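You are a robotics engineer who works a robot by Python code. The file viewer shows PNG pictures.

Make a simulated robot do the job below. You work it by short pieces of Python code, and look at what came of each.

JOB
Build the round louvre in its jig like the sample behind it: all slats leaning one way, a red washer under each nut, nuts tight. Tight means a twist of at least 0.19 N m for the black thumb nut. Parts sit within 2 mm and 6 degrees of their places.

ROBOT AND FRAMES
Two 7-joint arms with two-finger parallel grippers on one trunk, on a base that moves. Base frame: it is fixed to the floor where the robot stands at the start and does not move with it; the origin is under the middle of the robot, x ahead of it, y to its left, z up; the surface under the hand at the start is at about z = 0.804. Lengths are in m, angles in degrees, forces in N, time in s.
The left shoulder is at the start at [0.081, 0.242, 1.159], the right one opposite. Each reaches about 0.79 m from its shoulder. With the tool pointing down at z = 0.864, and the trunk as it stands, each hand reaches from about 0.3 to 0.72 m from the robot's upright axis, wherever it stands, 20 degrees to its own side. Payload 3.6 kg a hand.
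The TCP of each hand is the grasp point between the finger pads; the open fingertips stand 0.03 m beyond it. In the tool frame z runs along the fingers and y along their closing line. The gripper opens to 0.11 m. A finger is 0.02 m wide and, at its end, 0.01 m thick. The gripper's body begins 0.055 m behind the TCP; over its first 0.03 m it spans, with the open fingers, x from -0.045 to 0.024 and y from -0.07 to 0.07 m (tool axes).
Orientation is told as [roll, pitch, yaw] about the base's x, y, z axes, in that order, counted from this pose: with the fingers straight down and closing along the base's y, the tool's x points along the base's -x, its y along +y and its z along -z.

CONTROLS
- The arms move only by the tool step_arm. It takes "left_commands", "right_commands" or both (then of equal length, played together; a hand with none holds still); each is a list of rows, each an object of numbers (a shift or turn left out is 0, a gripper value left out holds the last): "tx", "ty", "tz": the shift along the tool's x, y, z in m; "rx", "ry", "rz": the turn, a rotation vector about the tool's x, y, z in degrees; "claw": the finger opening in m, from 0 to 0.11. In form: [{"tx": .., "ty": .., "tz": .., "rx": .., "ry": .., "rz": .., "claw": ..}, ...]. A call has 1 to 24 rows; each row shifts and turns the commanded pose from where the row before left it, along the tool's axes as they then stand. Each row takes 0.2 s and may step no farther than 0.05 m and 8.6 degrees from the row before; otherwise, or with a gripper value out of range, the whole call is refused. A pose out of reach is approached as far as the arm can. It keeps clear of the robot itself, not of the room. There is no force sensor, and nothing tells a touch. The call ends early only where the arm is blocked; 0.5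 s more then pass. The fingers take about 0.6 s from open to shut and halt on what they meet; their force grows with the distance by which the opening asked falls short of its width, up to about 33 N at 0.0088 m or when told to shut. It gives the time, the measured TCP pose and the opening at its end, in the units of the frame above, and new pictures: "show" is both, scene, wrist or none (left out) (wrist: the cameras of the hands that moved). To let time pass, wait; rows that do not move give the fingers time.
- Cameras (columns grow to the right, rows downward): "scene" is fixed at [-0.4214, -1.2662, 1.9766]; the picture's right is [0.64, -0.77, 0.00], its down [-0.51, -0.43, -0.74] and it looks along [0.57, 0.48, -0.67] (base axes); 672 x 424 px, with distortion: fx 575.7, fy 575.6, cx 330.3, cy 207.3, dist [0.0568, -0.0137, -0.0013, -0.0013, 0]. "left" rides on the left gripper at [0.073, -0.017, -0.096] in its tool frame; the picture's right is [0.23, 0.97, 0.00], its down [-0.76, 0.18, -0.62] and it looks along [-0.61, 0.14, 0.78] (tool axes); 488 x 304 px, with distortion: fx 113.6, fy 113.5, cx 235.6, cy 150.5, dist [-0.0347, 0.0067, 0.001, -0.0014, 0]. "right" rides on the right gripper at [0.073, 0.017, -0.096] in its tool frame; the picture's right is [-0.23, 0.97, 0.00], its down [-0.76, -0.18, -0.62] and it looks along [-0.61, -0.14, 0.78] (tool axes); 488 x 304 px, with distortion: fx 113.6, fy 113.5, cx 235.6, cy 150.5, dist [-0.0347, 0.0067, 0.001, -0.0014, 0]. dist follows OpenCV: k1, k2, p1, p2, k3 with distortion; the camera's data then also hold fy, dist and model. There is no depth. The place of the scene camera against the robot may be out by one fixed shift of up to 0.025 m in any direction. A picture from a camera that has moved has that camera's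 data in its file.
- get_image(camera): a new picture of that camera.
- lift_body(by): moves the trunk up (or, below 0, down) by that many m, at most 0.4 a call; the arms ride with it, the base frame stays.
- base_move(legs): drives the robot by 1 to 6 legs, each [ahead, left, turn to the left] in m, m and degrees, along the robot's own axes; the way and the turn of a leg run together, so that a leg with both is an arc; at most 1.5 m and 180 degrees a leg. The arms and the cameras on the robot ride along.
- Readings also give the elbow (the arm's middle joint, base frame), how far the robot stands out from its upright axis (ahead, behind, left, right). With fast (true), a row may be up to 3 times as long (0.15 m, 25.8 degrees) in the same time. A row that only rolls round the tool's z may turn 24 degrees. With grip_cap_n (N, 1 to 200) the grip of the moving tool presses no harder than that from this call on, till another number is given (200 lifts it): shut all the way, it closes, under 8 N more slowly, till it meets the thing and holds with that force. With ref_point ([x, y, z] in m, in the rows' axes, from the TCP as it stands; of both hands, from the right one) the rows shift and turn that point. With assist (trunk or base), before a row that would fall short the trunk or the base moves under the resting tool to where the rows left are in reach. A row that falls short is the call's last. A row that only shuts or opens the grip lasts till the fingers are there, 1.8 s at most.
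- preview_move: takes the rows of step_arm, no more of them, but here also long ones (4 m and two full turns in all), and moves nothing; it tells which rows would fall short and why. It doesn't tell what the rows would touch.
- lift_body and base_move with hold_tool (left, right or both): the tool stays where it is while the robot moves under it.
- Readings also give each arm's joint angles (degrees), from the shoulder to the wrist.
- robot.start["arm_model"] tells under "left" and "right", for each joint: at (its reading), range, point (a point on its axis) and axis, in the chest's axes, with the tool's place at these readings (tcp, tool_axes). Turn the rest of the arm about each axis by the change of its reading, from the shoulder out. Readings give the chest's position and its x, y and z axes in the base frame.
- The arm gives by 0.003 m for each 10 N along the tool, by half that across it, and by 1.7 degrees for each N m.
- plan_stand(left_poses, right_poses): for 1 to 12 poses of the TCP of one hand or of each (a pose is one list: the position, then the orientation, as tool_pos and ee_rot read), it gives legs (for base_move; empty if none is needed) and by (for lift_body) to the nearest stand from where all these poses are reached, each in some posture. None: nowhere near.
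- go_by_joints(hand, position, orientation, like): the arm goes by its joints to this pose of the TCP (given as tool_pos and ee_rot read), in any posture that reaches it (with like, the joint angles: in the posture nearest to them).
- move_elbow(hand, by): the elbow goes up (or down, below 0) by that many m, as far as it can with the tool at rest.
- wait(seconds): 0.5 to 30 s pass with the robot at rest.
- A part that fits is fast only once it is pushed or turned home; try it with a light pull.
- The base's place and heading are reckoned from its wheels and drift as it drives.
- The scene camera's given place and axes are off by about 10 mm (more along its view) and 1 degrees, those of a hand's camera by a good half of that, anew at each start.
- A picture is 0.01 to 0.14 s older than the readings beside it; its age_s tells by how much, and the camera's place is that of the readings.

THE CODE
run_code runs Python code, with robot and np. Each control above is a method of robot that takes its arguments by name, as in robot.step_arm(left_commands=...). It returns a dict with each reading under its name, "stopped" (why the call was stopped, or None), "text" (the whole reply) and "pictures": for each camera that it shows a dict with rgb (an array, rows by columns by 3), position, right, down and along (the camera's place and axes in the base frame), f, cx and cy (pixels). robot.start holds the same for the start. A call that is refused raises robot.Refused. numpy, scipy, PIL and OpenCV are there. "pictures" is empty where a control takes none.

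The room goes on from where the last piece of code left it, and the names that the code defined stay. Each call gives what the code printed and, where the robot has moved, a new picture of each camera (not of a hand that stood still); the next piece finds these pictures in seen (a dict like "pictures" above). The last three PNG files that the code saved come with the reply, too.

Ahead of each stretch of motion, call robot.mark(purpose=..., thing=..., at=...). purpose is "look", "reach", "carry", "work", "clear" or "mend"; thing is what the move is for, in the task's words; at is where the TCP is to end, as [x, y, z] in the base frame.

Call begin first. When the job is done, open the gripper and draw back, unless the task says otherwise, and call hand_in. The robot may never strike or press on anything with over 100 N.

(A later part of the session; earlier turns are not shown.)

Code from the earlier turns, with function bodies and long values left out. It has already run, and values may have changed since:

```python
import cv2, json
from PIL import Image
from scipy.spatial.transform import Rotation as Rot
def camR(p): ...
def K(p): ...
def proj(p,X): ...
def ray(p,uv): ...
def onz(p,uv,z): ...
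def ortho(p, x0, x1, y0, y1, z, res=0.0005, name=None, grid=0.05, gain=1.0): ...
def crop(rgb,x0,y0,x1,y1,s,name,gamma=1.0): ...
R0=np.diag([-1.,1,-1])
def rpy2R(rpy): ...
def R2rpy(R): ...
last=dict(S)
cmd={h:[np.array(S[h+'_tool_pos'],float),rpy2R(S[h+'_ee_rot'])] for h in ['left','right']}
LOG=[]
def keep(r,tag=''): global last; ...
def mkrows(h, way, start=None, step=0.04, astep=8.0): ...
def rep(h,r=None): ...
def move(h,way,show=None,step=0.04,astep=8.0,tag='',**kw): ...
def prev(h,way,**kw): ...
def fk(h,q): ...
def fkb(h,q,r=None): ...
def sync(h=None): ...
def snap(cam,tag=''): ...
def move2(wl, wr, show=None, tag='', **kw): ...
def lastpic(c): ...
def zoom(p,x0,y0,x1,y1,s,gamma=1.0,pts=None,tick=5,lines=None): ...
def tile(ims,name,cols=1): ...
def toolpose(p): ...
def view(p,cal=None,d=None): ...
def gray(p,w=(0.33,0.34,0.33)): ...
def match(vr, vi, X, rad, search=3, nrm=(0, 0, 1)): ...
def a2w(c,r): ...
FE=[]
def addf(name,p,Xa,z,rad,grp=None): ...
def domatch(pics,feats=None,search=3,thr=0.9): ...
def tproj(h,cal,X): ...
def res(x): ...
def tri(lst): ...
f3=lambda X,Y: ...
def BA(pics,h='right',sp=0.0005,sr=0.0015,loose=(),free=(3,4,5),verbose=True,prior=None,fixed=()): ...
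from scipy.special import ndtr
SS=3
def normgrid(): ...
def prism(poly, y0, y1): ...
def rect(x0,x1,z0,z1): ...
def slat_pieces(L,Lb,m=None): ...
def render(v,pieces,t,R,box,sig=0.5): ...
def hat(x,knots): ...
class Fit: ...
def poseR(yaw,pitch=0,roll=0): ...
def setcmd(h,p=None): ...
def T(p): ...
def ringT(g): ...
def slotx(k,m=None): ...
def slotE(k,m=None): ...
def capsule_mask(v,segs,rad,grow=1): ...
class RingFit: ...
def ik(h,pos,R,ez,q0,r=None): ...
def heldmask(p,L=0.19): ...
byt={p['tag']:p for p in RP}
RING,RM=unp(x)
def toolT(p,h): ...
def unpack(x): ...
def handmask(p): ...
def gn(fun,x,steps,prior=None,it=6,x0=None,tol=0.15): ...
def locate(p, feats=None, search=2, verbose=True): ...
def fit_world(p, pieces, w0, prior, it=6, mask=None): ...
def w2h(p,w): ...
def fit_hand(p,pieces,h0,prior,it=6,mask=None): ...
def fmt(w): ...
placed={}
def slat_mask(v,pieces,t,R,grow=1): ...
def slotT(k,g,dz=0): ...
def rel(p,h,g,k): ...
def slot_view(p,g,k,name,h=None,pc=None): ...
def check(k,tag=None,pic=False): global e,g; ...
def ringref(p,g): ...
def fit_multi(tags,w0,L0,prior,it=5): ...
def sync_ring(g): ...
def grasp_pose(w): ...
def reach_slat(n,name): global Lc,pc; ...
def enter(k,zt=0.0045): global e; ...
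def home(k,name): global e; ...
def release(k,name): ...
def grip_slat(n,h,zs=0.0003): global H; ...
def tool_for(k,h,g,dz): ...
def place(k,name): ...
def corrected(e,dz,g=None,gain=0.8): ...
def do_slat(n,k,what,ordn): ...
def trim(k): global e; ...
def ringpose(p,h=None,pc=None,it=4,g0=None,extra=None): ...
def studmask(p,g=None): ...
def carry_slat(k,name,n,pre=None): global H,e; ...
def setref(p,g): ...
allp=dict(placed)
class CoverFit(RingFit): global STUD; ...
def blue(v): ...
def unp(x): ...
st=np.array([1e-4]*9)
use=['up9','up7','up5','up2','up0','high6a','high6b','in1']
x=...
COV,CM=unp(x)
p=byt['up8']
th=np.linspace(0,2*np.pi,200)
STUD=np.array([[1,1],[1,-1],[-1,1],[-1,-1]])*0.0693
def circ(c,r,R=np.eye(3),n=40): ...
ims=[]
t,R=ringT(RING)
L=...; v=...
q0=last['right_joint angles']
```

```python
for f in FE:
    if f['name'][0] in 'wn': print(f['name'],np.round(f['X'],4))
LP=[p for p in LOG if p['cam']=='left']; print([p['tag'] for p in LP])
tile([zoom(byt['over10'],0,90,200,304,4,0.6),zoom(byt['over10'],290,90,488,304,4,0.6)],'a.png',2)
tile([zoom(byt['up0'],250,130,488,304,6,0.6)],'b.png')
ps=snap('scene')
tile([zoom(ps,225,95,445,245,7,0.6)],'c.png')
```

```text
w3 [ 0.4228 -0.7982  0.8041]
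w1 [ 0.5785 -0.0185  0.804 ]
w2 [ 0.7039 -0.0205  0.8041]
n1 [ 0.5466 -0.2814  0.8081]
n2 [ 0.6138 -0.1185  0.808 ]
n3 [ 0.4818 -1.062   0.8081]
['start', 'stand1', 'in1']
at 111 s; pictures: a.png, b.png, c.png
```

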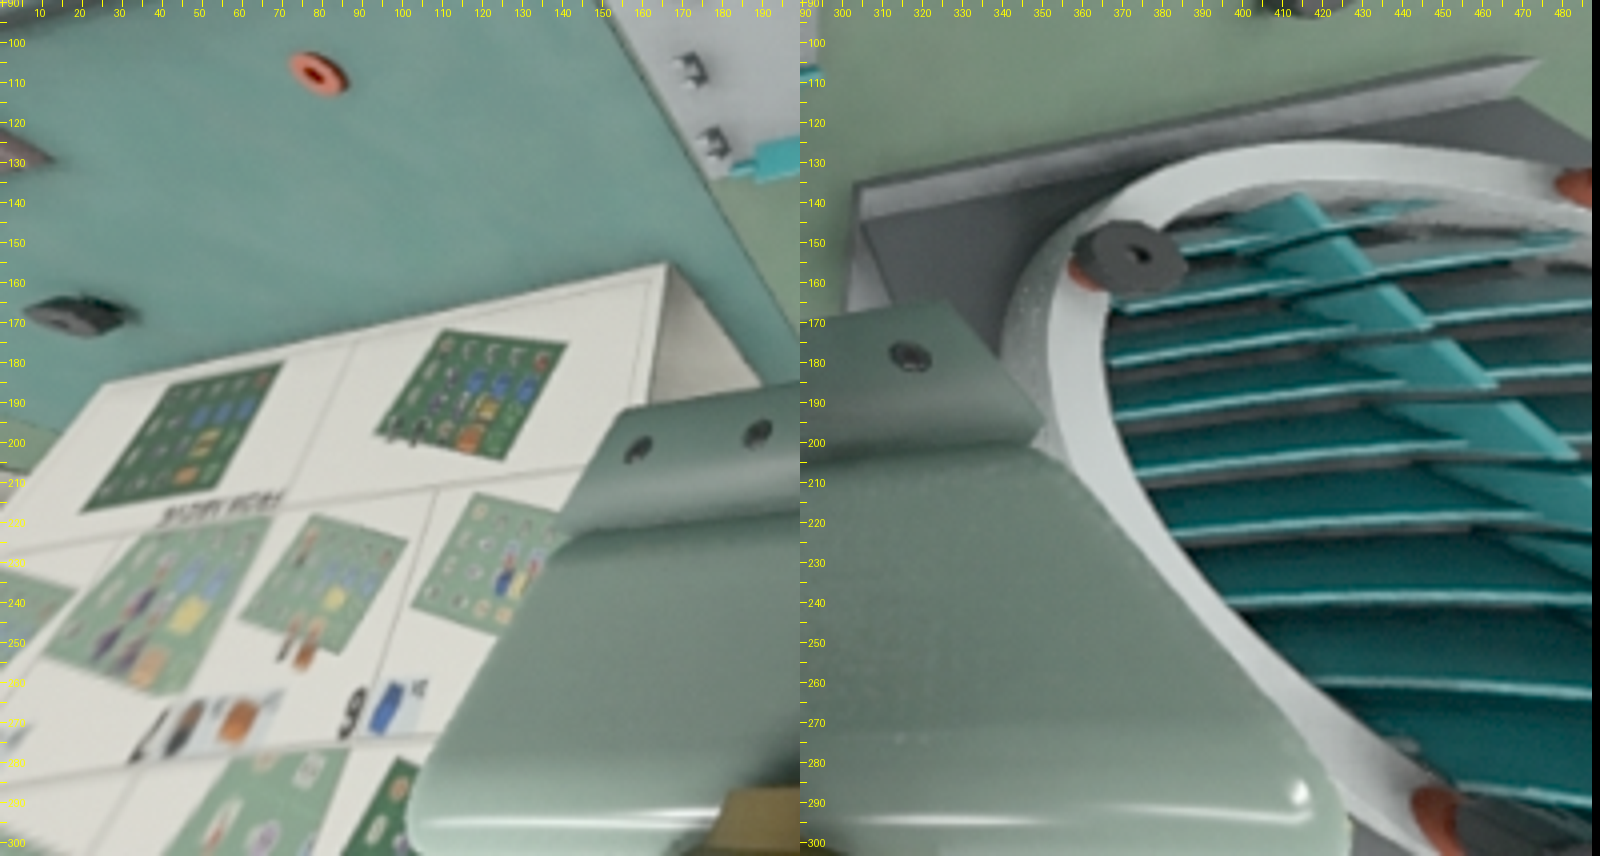

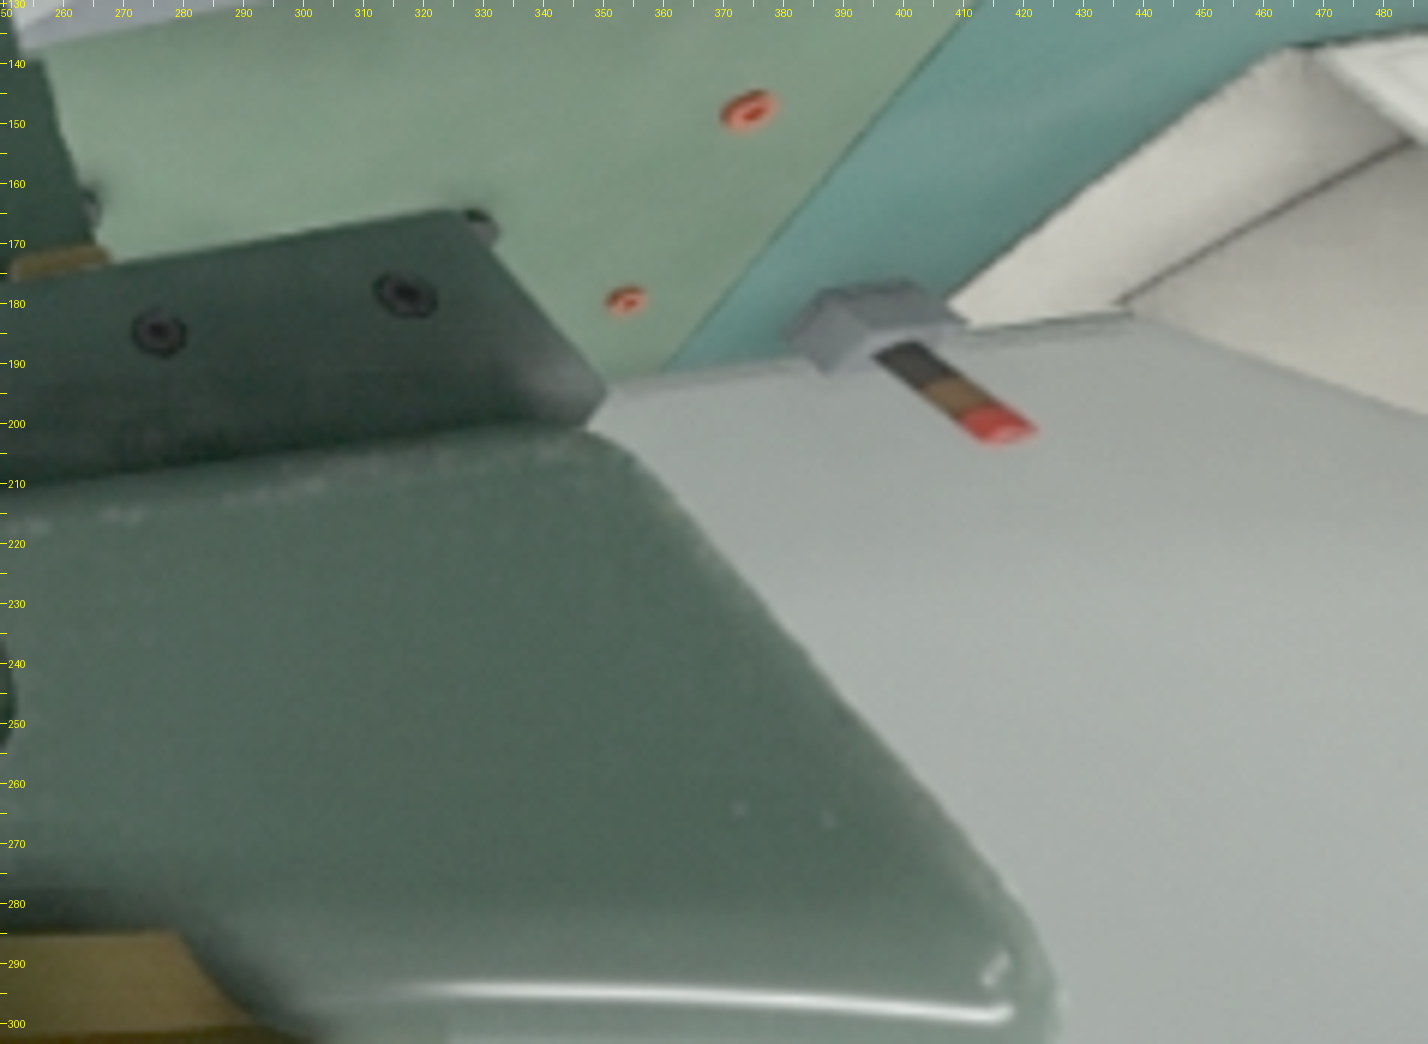

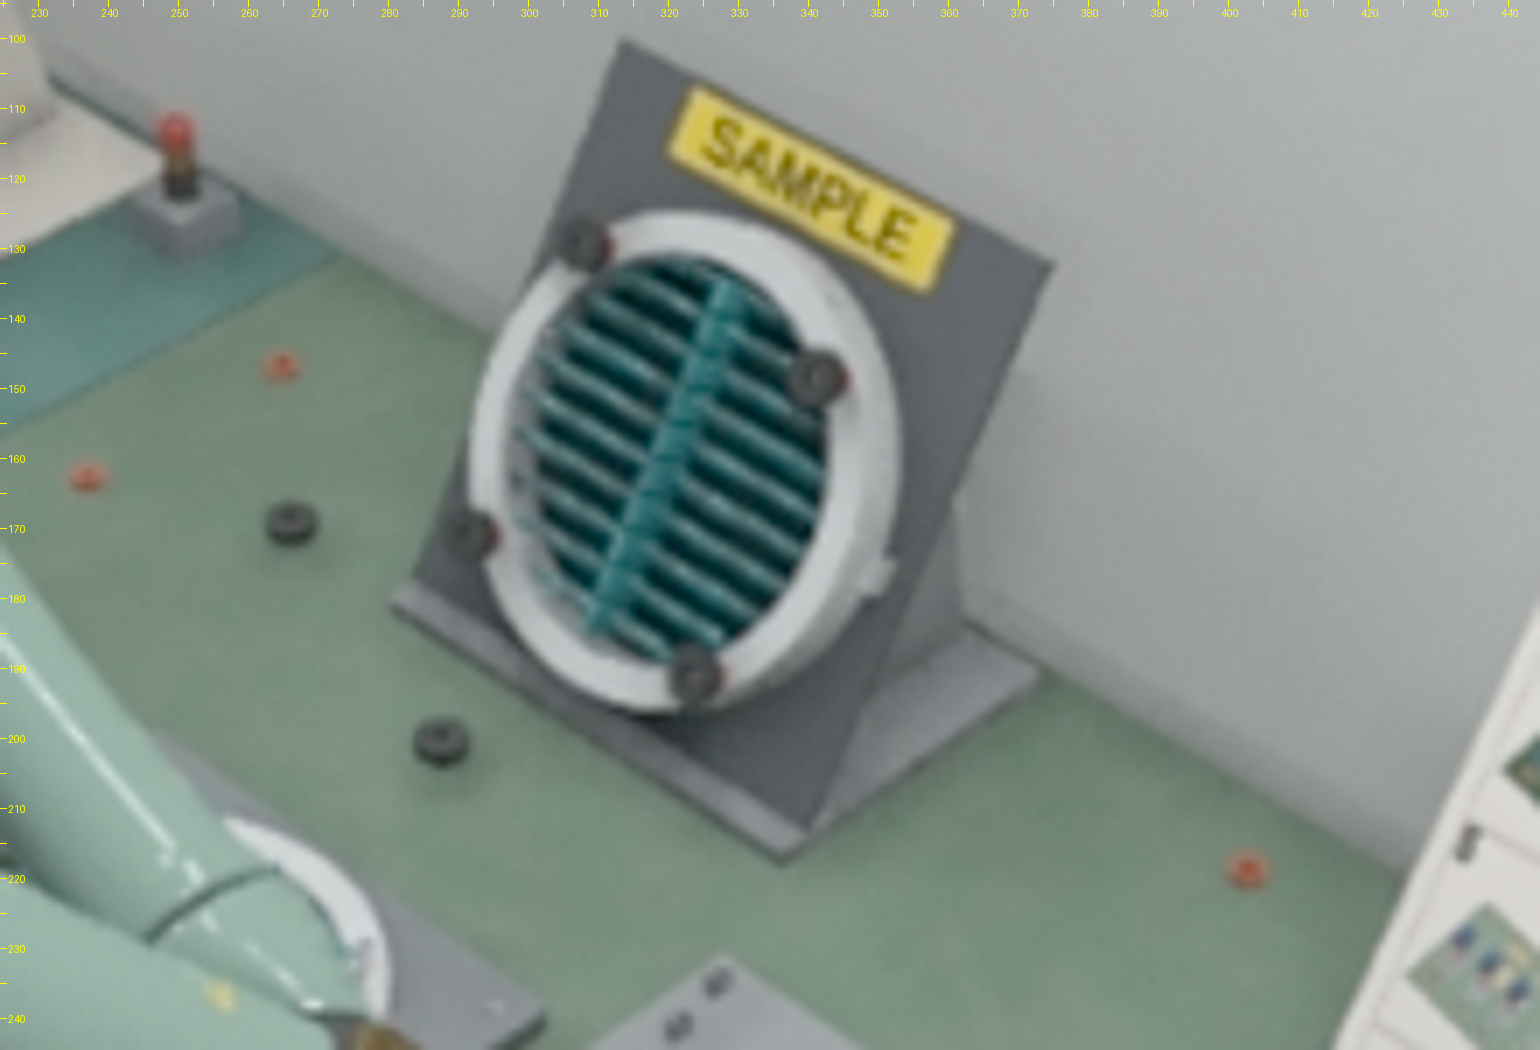

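```python
pl=snap('left','lwait')
a=Image.fromarray(ortho(view(pl),0.15,0.85,-0.3,0.95,0.808,0.0009,gain=1.3)); b=Image.fromarray(ortho(view(LP[1]),0.15,0.85,-0.3,0.95,0.808,0.0009,gain=1.3))
tile([a,b],'a.png')
a=Image.fromarray(ortho(view(byt['stand1']),0.05,0.8,-2.1,-0.6,0.808,0.001,gain=1.3)); b=Image.fromarray(ortho(view(byt['in1']),0.05,0.8,-2.1,-0.6,0.808,0.001,gain=1.3))
tile([a,b],'b.png')
tile([zoom(ps,70,70,260,200,8,0.7)],'c.png')
```

```text
at 111 s; pictures: a.png, b.png, c.png
```

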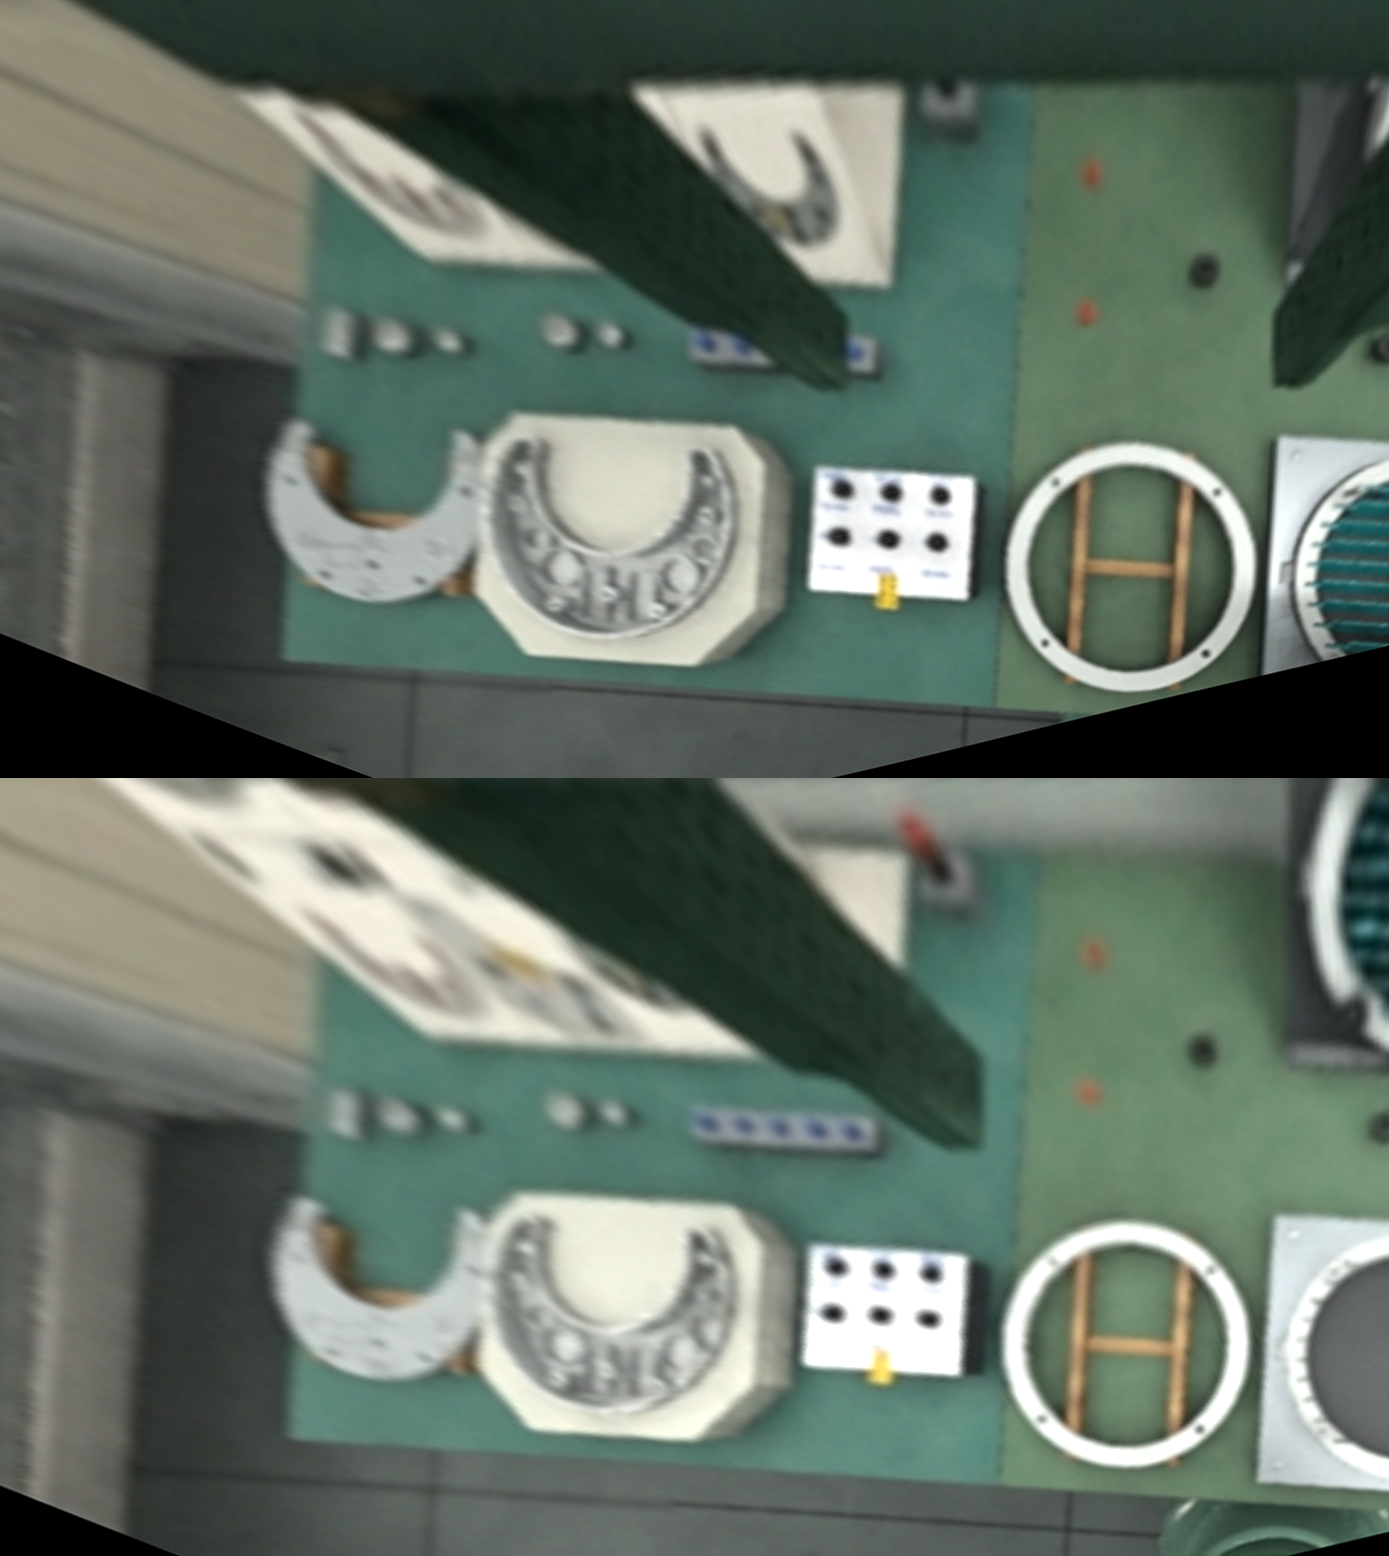

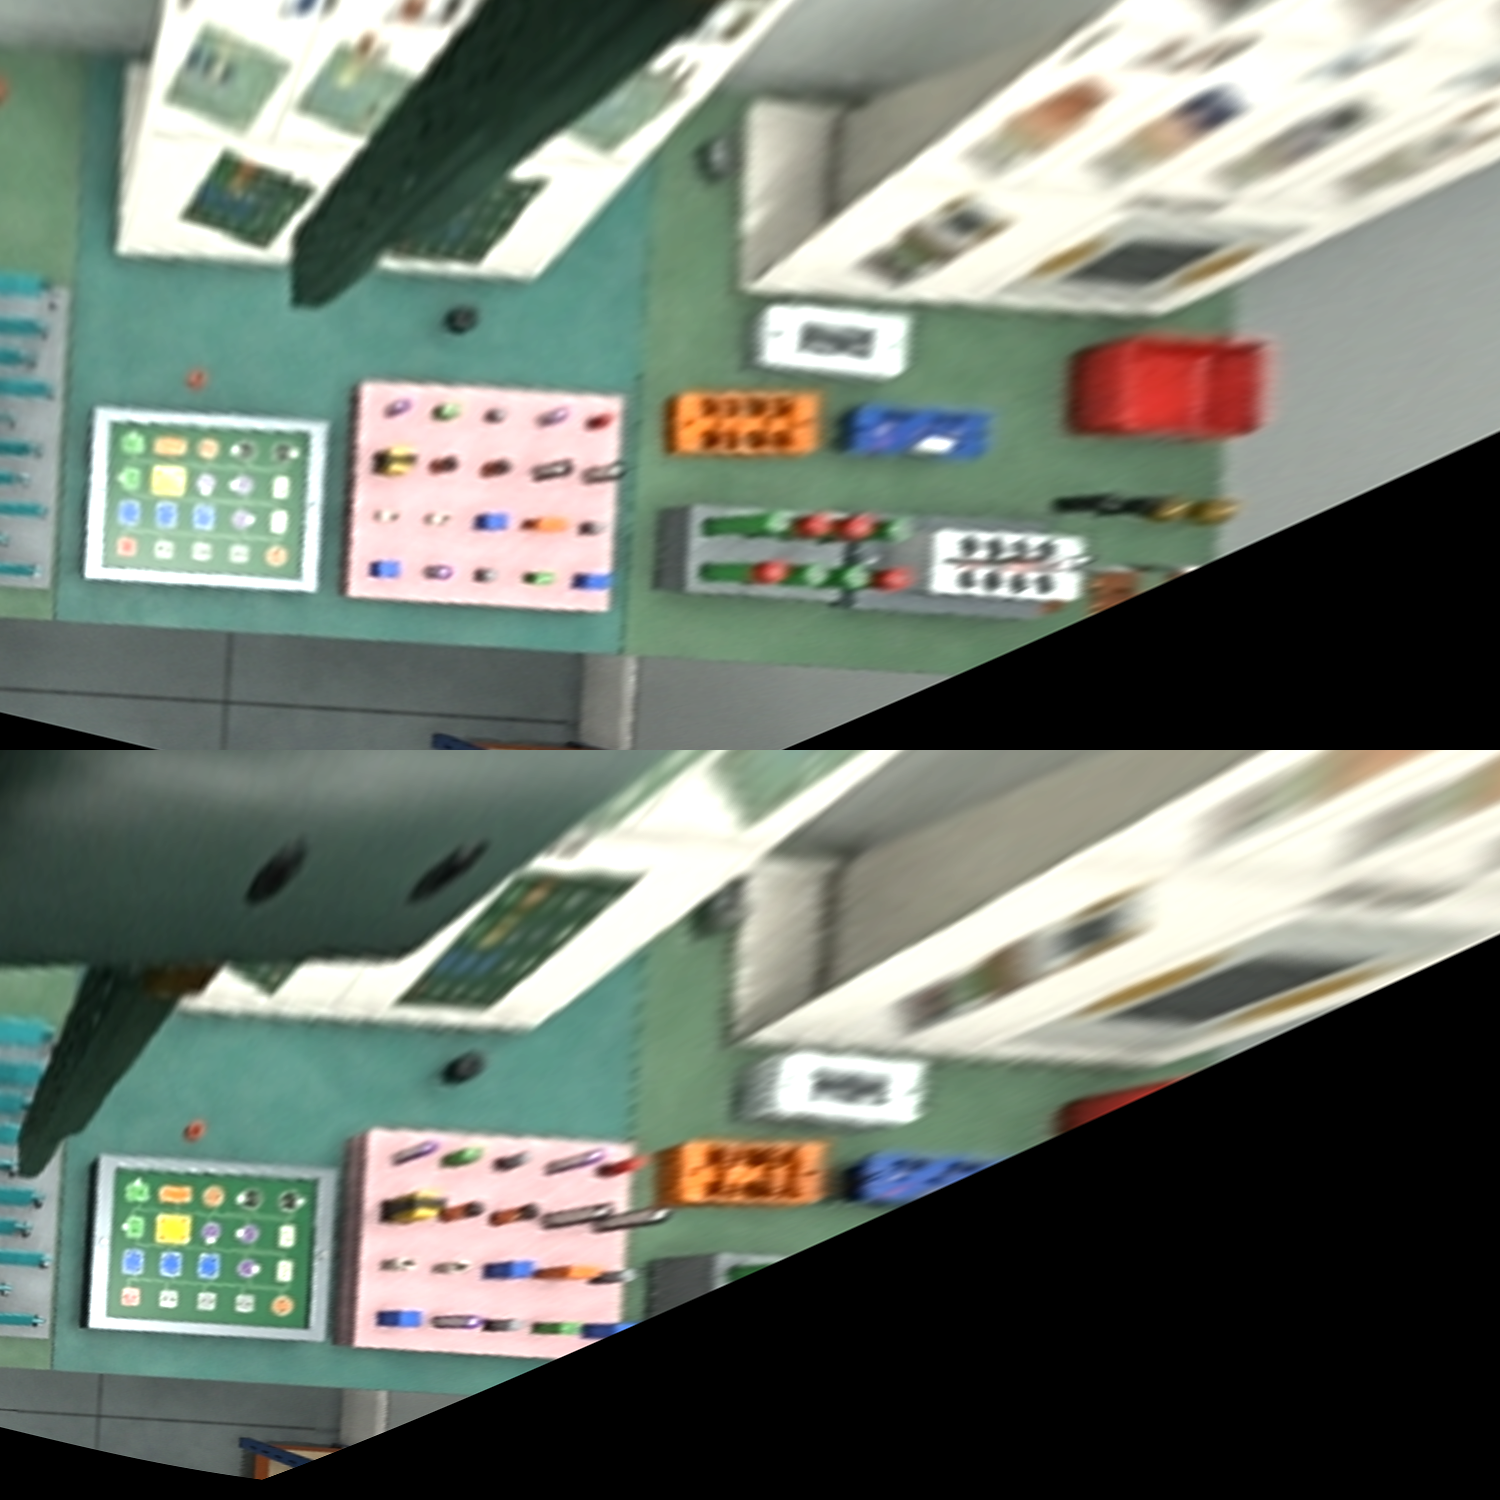

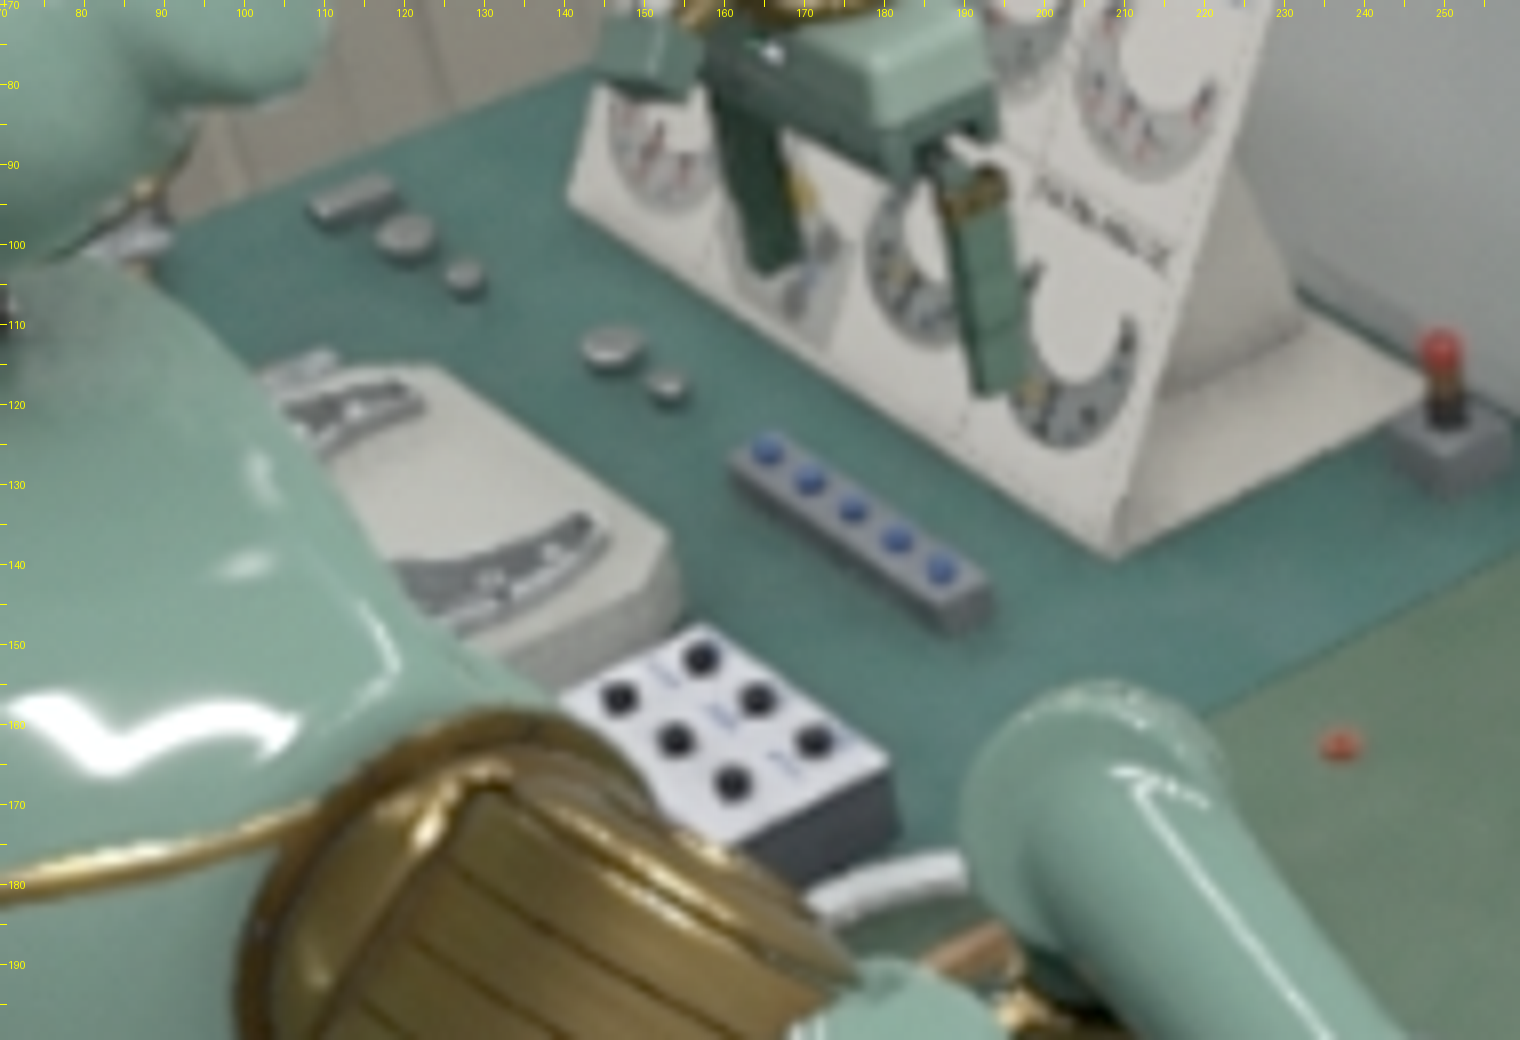

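```python
tile([zoom(byt['stand1'],0,85,165,200,9,0.7)],'a.png')
tile([zoom(byt['start'],0,85,135,190,11,0.7)],'b.png')
tile([zoom(pl,255,50,440,185,8,0.7)],'c.png')
```

```text
at 111 s; pictures: a.png, b.png, c.png
```

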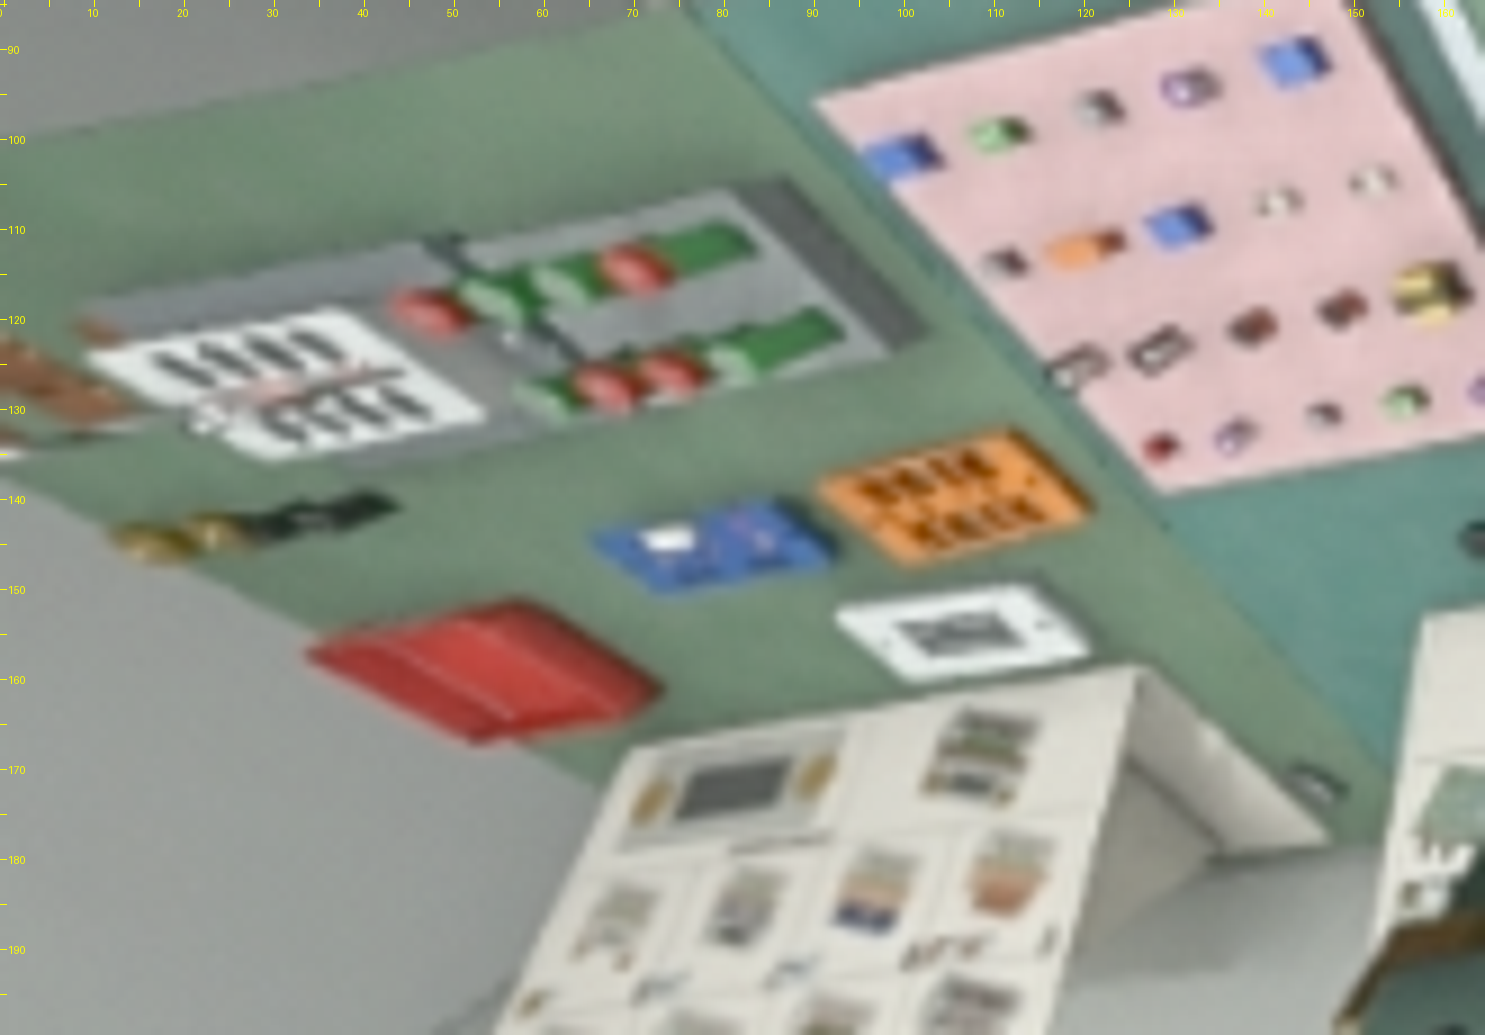

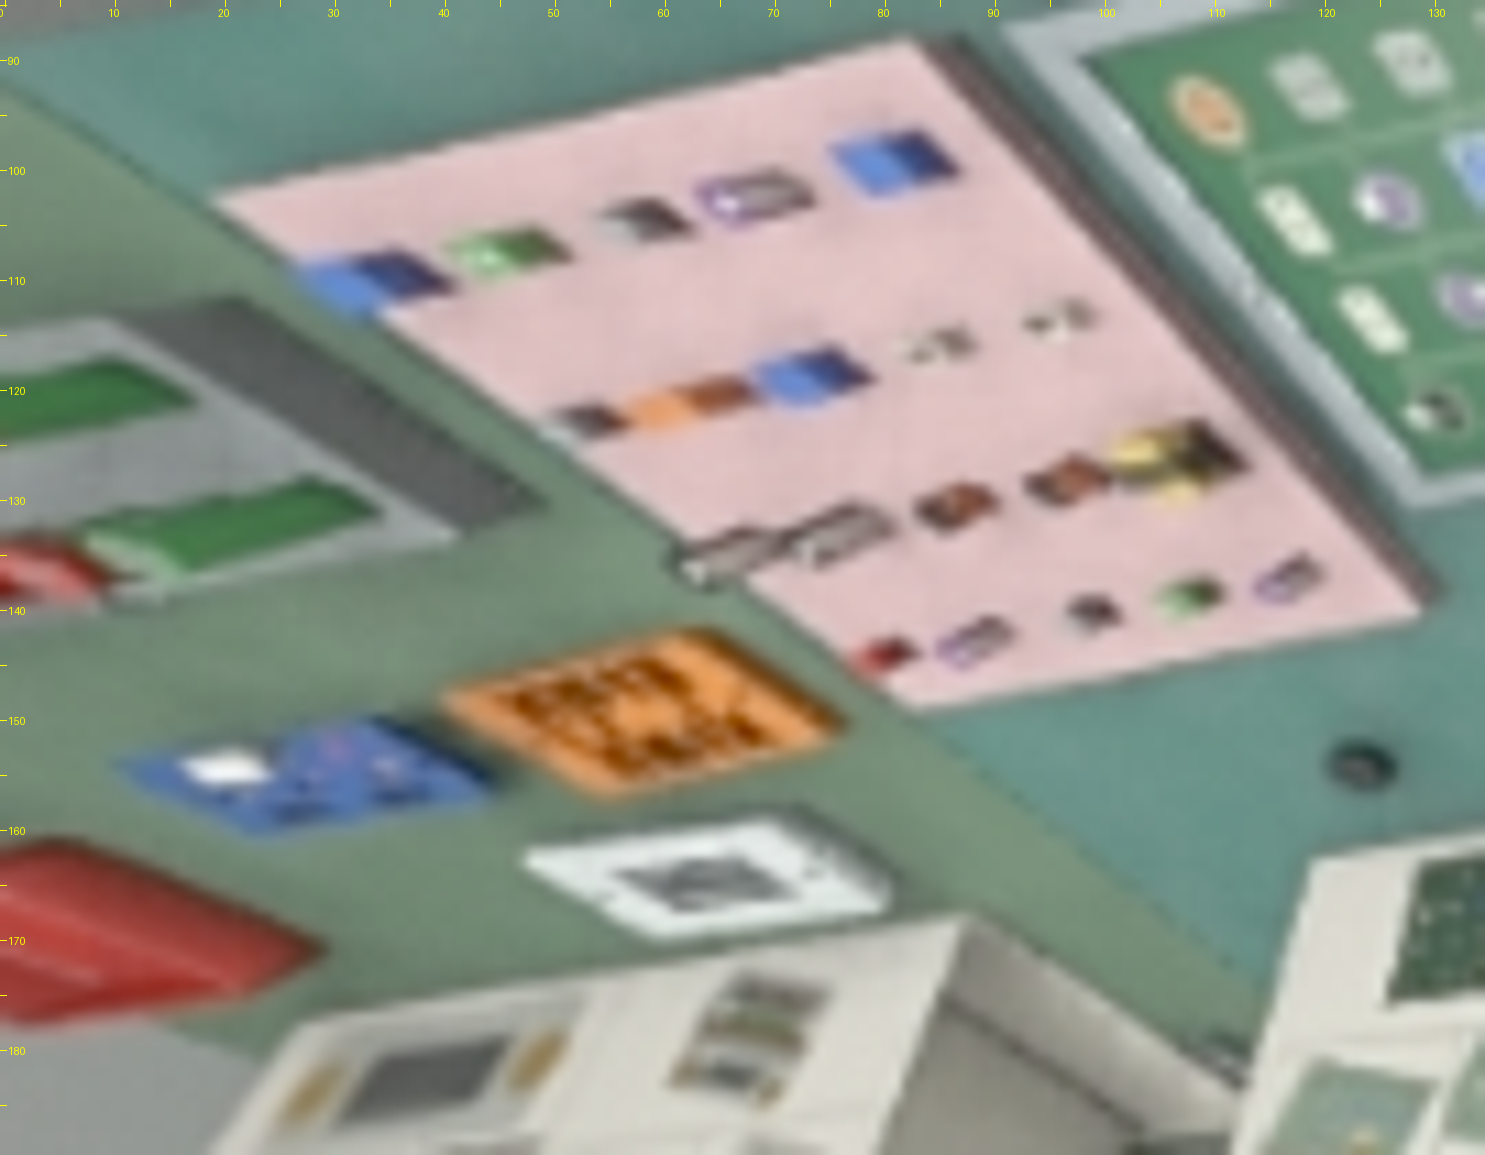

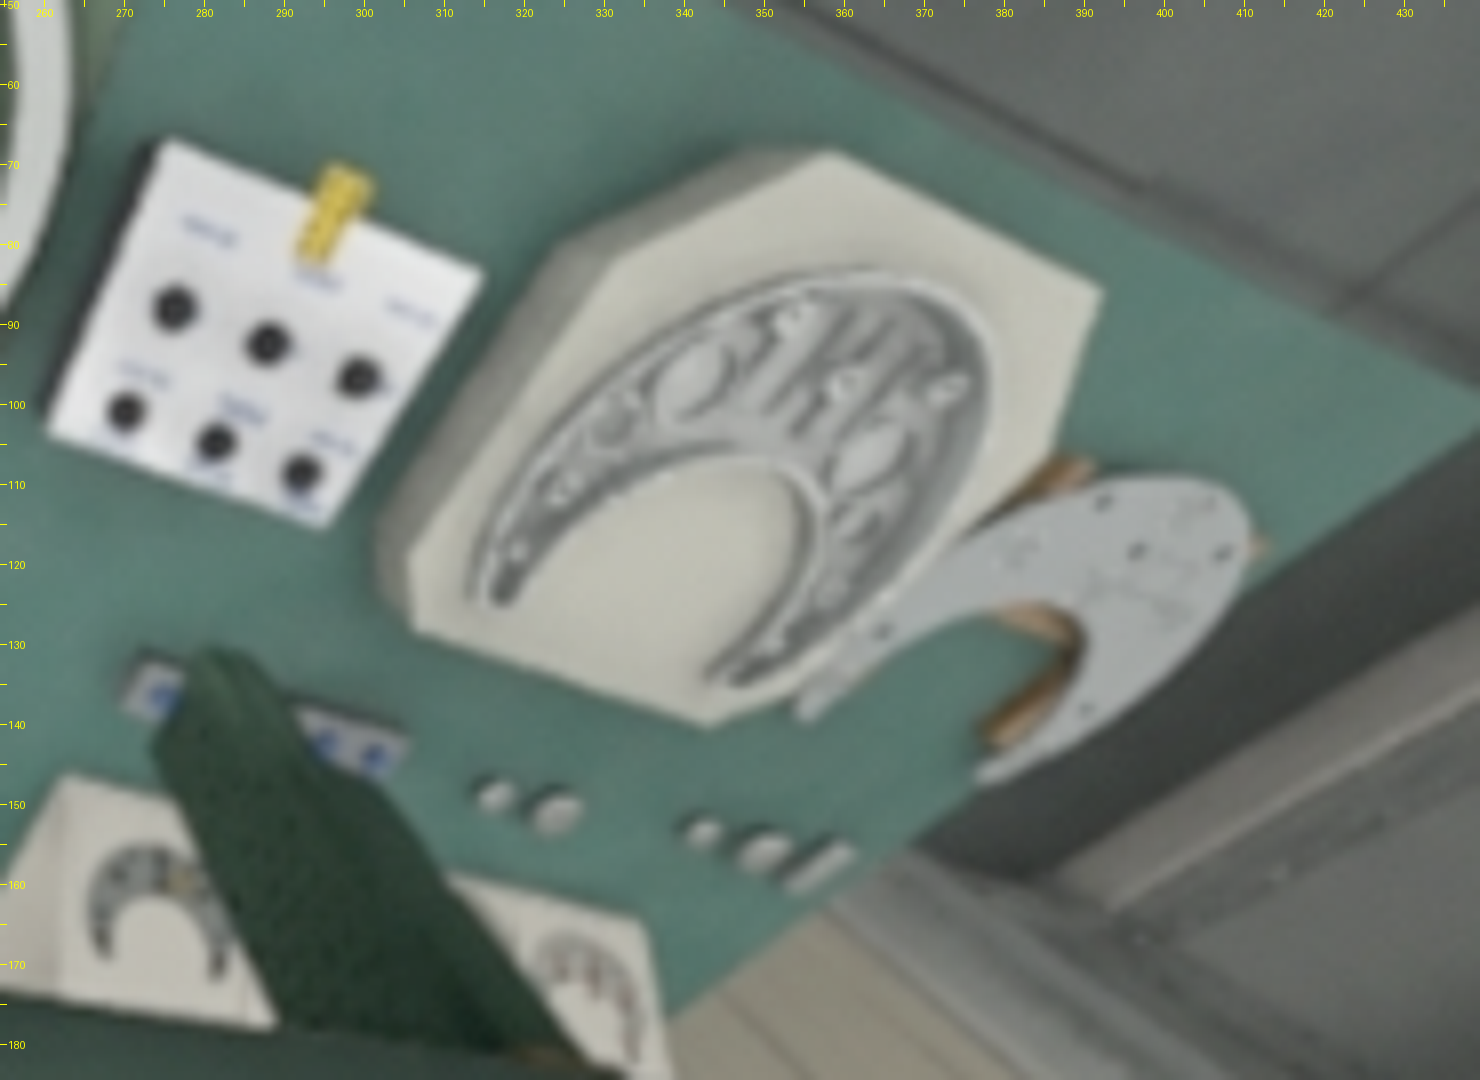

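```python
sync('left')
tc,Rc_=ringT(COV); GP=tc+Rc_@np.array([0,-0.098,0]); GP[2]=0.8452; Rg=Rc_@poseR(0,0,np.radians(0.2))@R0
prev('left',[([0.36,0.45,1.12],[0,0,0])])
robot.mark(purpose='reach',thing='cover ring by its right rim; left hand makes room and looks for the fourth nut',at=[float(a) for a in GP])
r=move2([([0.36,0.45,1.12],[0,0,0],None,0.048)],[([0.30,-0.23,0.905],Rg,0.036,0.022),(GP+[0,-0.004,0.045],Rg,None,0.025),(GP+[0,0,0.018],Rg,None,0.014)],show='both',tag='overcov')
print(r['left_joint angles'],r['right_joint angles'])
pl=lastpic('left'); p=lastpic('right'); byt['overcov']=p
def coverpose(p,g0,prior=None,it=4,extra=None):
    g=g0.copy(); m=handmask(p)
    if extra is not None: m=m|extra
    for k in range(2):
        f=CoverFit(blue(view(p)),g,CM,m)
        g,sd,rms=gn(lambda g,u:f.res(g,CM,u),g,[1e-4]*3+[0.001]*3,prior or [.003]*3+[.01,.004,.004],it=it,x0=g0)
    return g,sd,rms,f
CM=dict(Ro=0.1059,Ri=0.0898,hx=0.0692,hy=0.0692,hr=0.0035)
c,sd,rms,f=coverpose(p,COV); print(fmt(c),fmt(sd),rms); print(T(p))
tile([zoom(pl,60,20,400,200,4,0.7)],'a.png'); tile([f.show(3)],'b.png')
```

```text
every row is in reach
t 113.5 left pos [0.3567, 0.4491, 1.1178] rot [-0.4, -0.5, -0.1] open 0.11 err mm [-3.3 -0.9 -2.2] stopped None
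t 113.5 right pos [0.3443, -0.1553, 0.8621] rot [0.2, -0.1, -3.5] open 0.0359 err mm [ 1.  -0.  -1.1] stopped None
[123.5, 83.2, -106.0, 73.8, 134.9, -126.1, 34.8] [48.6, 6.0, -68.0, 94.6, 89.4, -130.3, 123.5]
[349.78 -57.53 822.41][-3.41 -0.18  0.12] [0.01 0.02 0.04][0.02 0.02 0.02] 4.133918356530327
(array([ 0.3441, -0.1557,  0.8616]), array([ 0.23, -0.09, -3.49]))
at 113 s; pictures: scene, right, left, a.png, b.png
```

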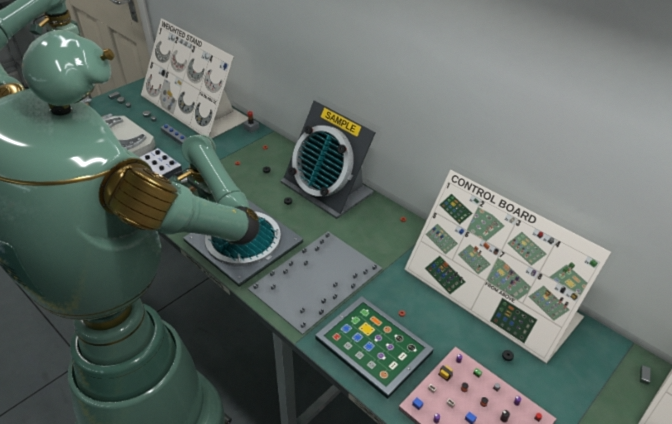

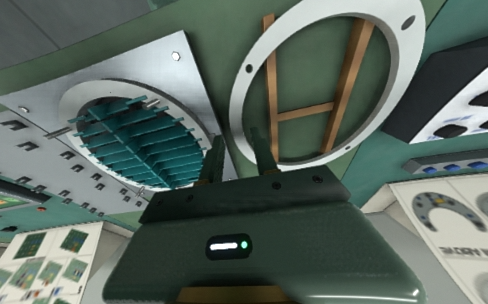

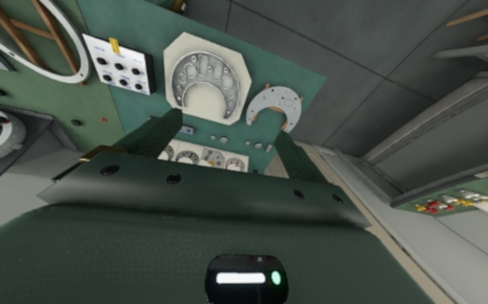

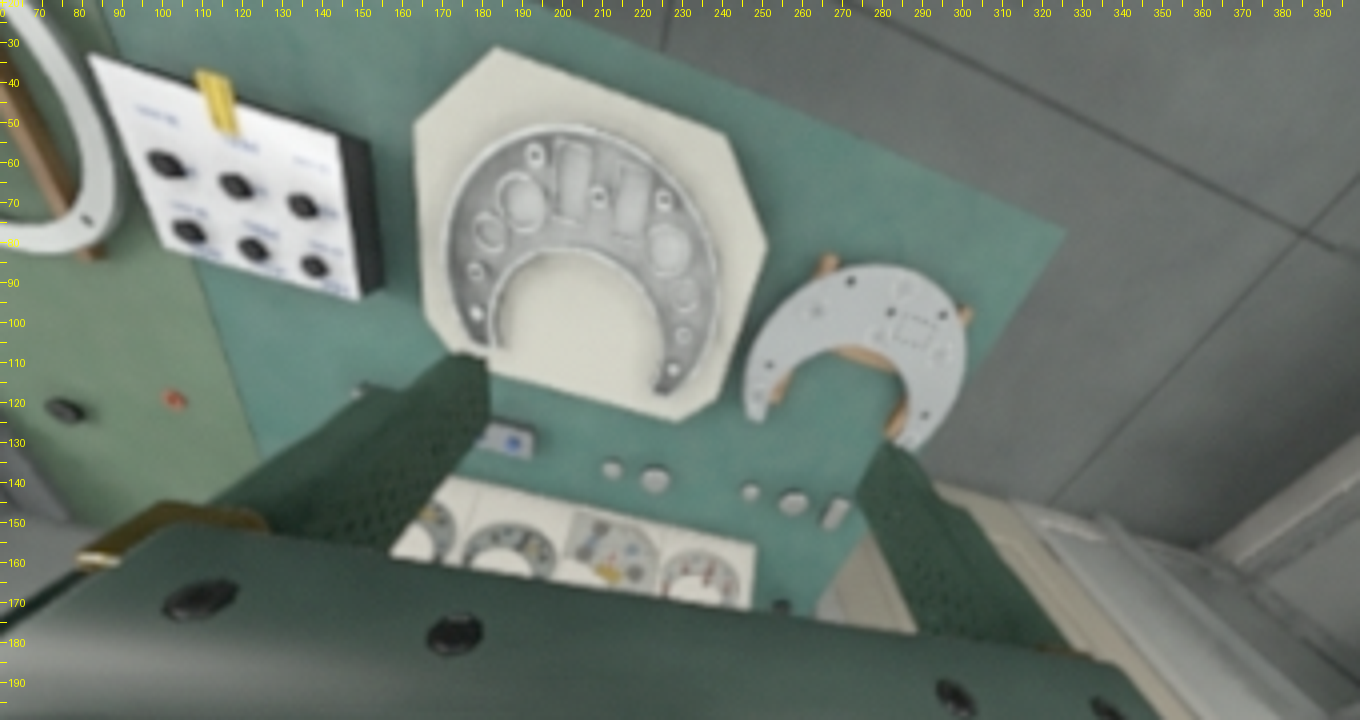

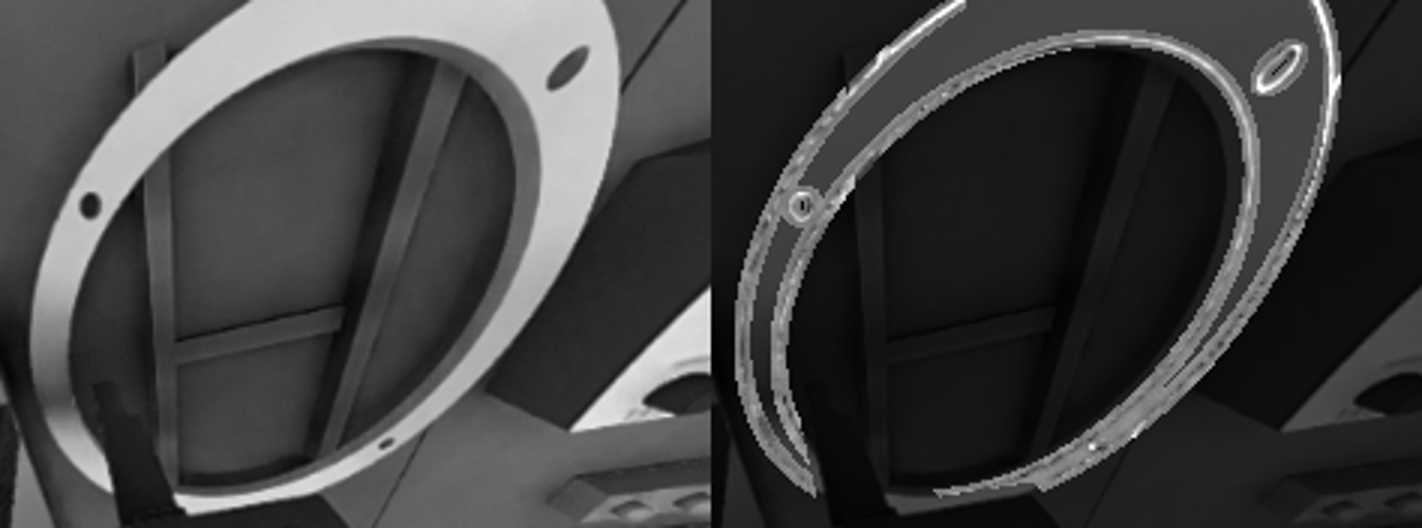

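```python
print('dark thing',onz(view(pl),[254.8,171],0.81))
COV=np.r_[c[:4],0,0]; tc,Rc_=ringT(COV); GP=tc+Rc_@np.array([0,-0.0972,0]); GP[2]=0.8448; Rg=Rc_@poseR(0,0,np.radians(0.2))@R0
setcmd('right',p)
robot.mark(purpose='reach',thing='cover ring by its right rim',at=[float(a) for a in GP])
r=move('right',[(GP,Rg,0.028,0.009),(None,None,0.0)],show='wrist',tag='gripcov')
p=lastpic('right'); byt['gripcov']=p
c,sd,rms,f=coverpose(p,COV); print(fmt(c),rms); HC=w2h(p,c); print('in hand',fmt(HC))
if 0.013<r['right_opening']<0.018:
    robot.mark(purpose='carry',thing='cover ring to the studs',at=[0.333,-0.401,0.892])
    p0=cmd['right'][0].copy()
    r=move('right',[(p0+[0,0,0.008],None,None,0.004),(p0+[0,0,0.052],None,None,0.015)],show='both',tag='liftcov')
    p=lastpic('right'); byt['liftcov']=p
    def h2w(p,h):
        t,R=toolT(p,h); e_=Rot.from_matrix(R).as_euler('xyz'); return np.r_[t,e_[2],e_[1],e_[0]]
    c,sd,rms,f=coverpose(p,h2w(p,HC),[.003,.003,.006,.01,.02,.05],it=6); print(fmt(c),rms); print('in hand',fmt(w2h(p,c)))
    tile([f.show(3)],'b.png')
```

```text
dark thing [[0.71388496 0.63469151 0.81      ]]
t 114.8 right pos [0.3437, -0.1535, 0.8454] rot [0.0, 0.0, -3.4] open 0.0157 err mm [-0.3  1.1  0.6] stopped None
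[349.87 -57.59 822.72][-3.3  -0.19 -0.05] 4.244208236487012
in hand [7.000e-02 9.675e+01 2.240e+01][ 0.14 -0.19 -0.1 ]
t 116.2 right pos [0.3429, -0.1533, 0.8972] rot [0.1, 0.0, -3.5] open 0.0002 err mm [-1.1  1.3  0.4] stopped None
[349.28 -54.83 864.85][-3.58 -0.33  5.26] 5.703108757756859
in hand [ 0.15 98.92 32.6 ][-0.08 -0.32  5.2 ]
at 116 s; pictures: scene, right, b.png
```

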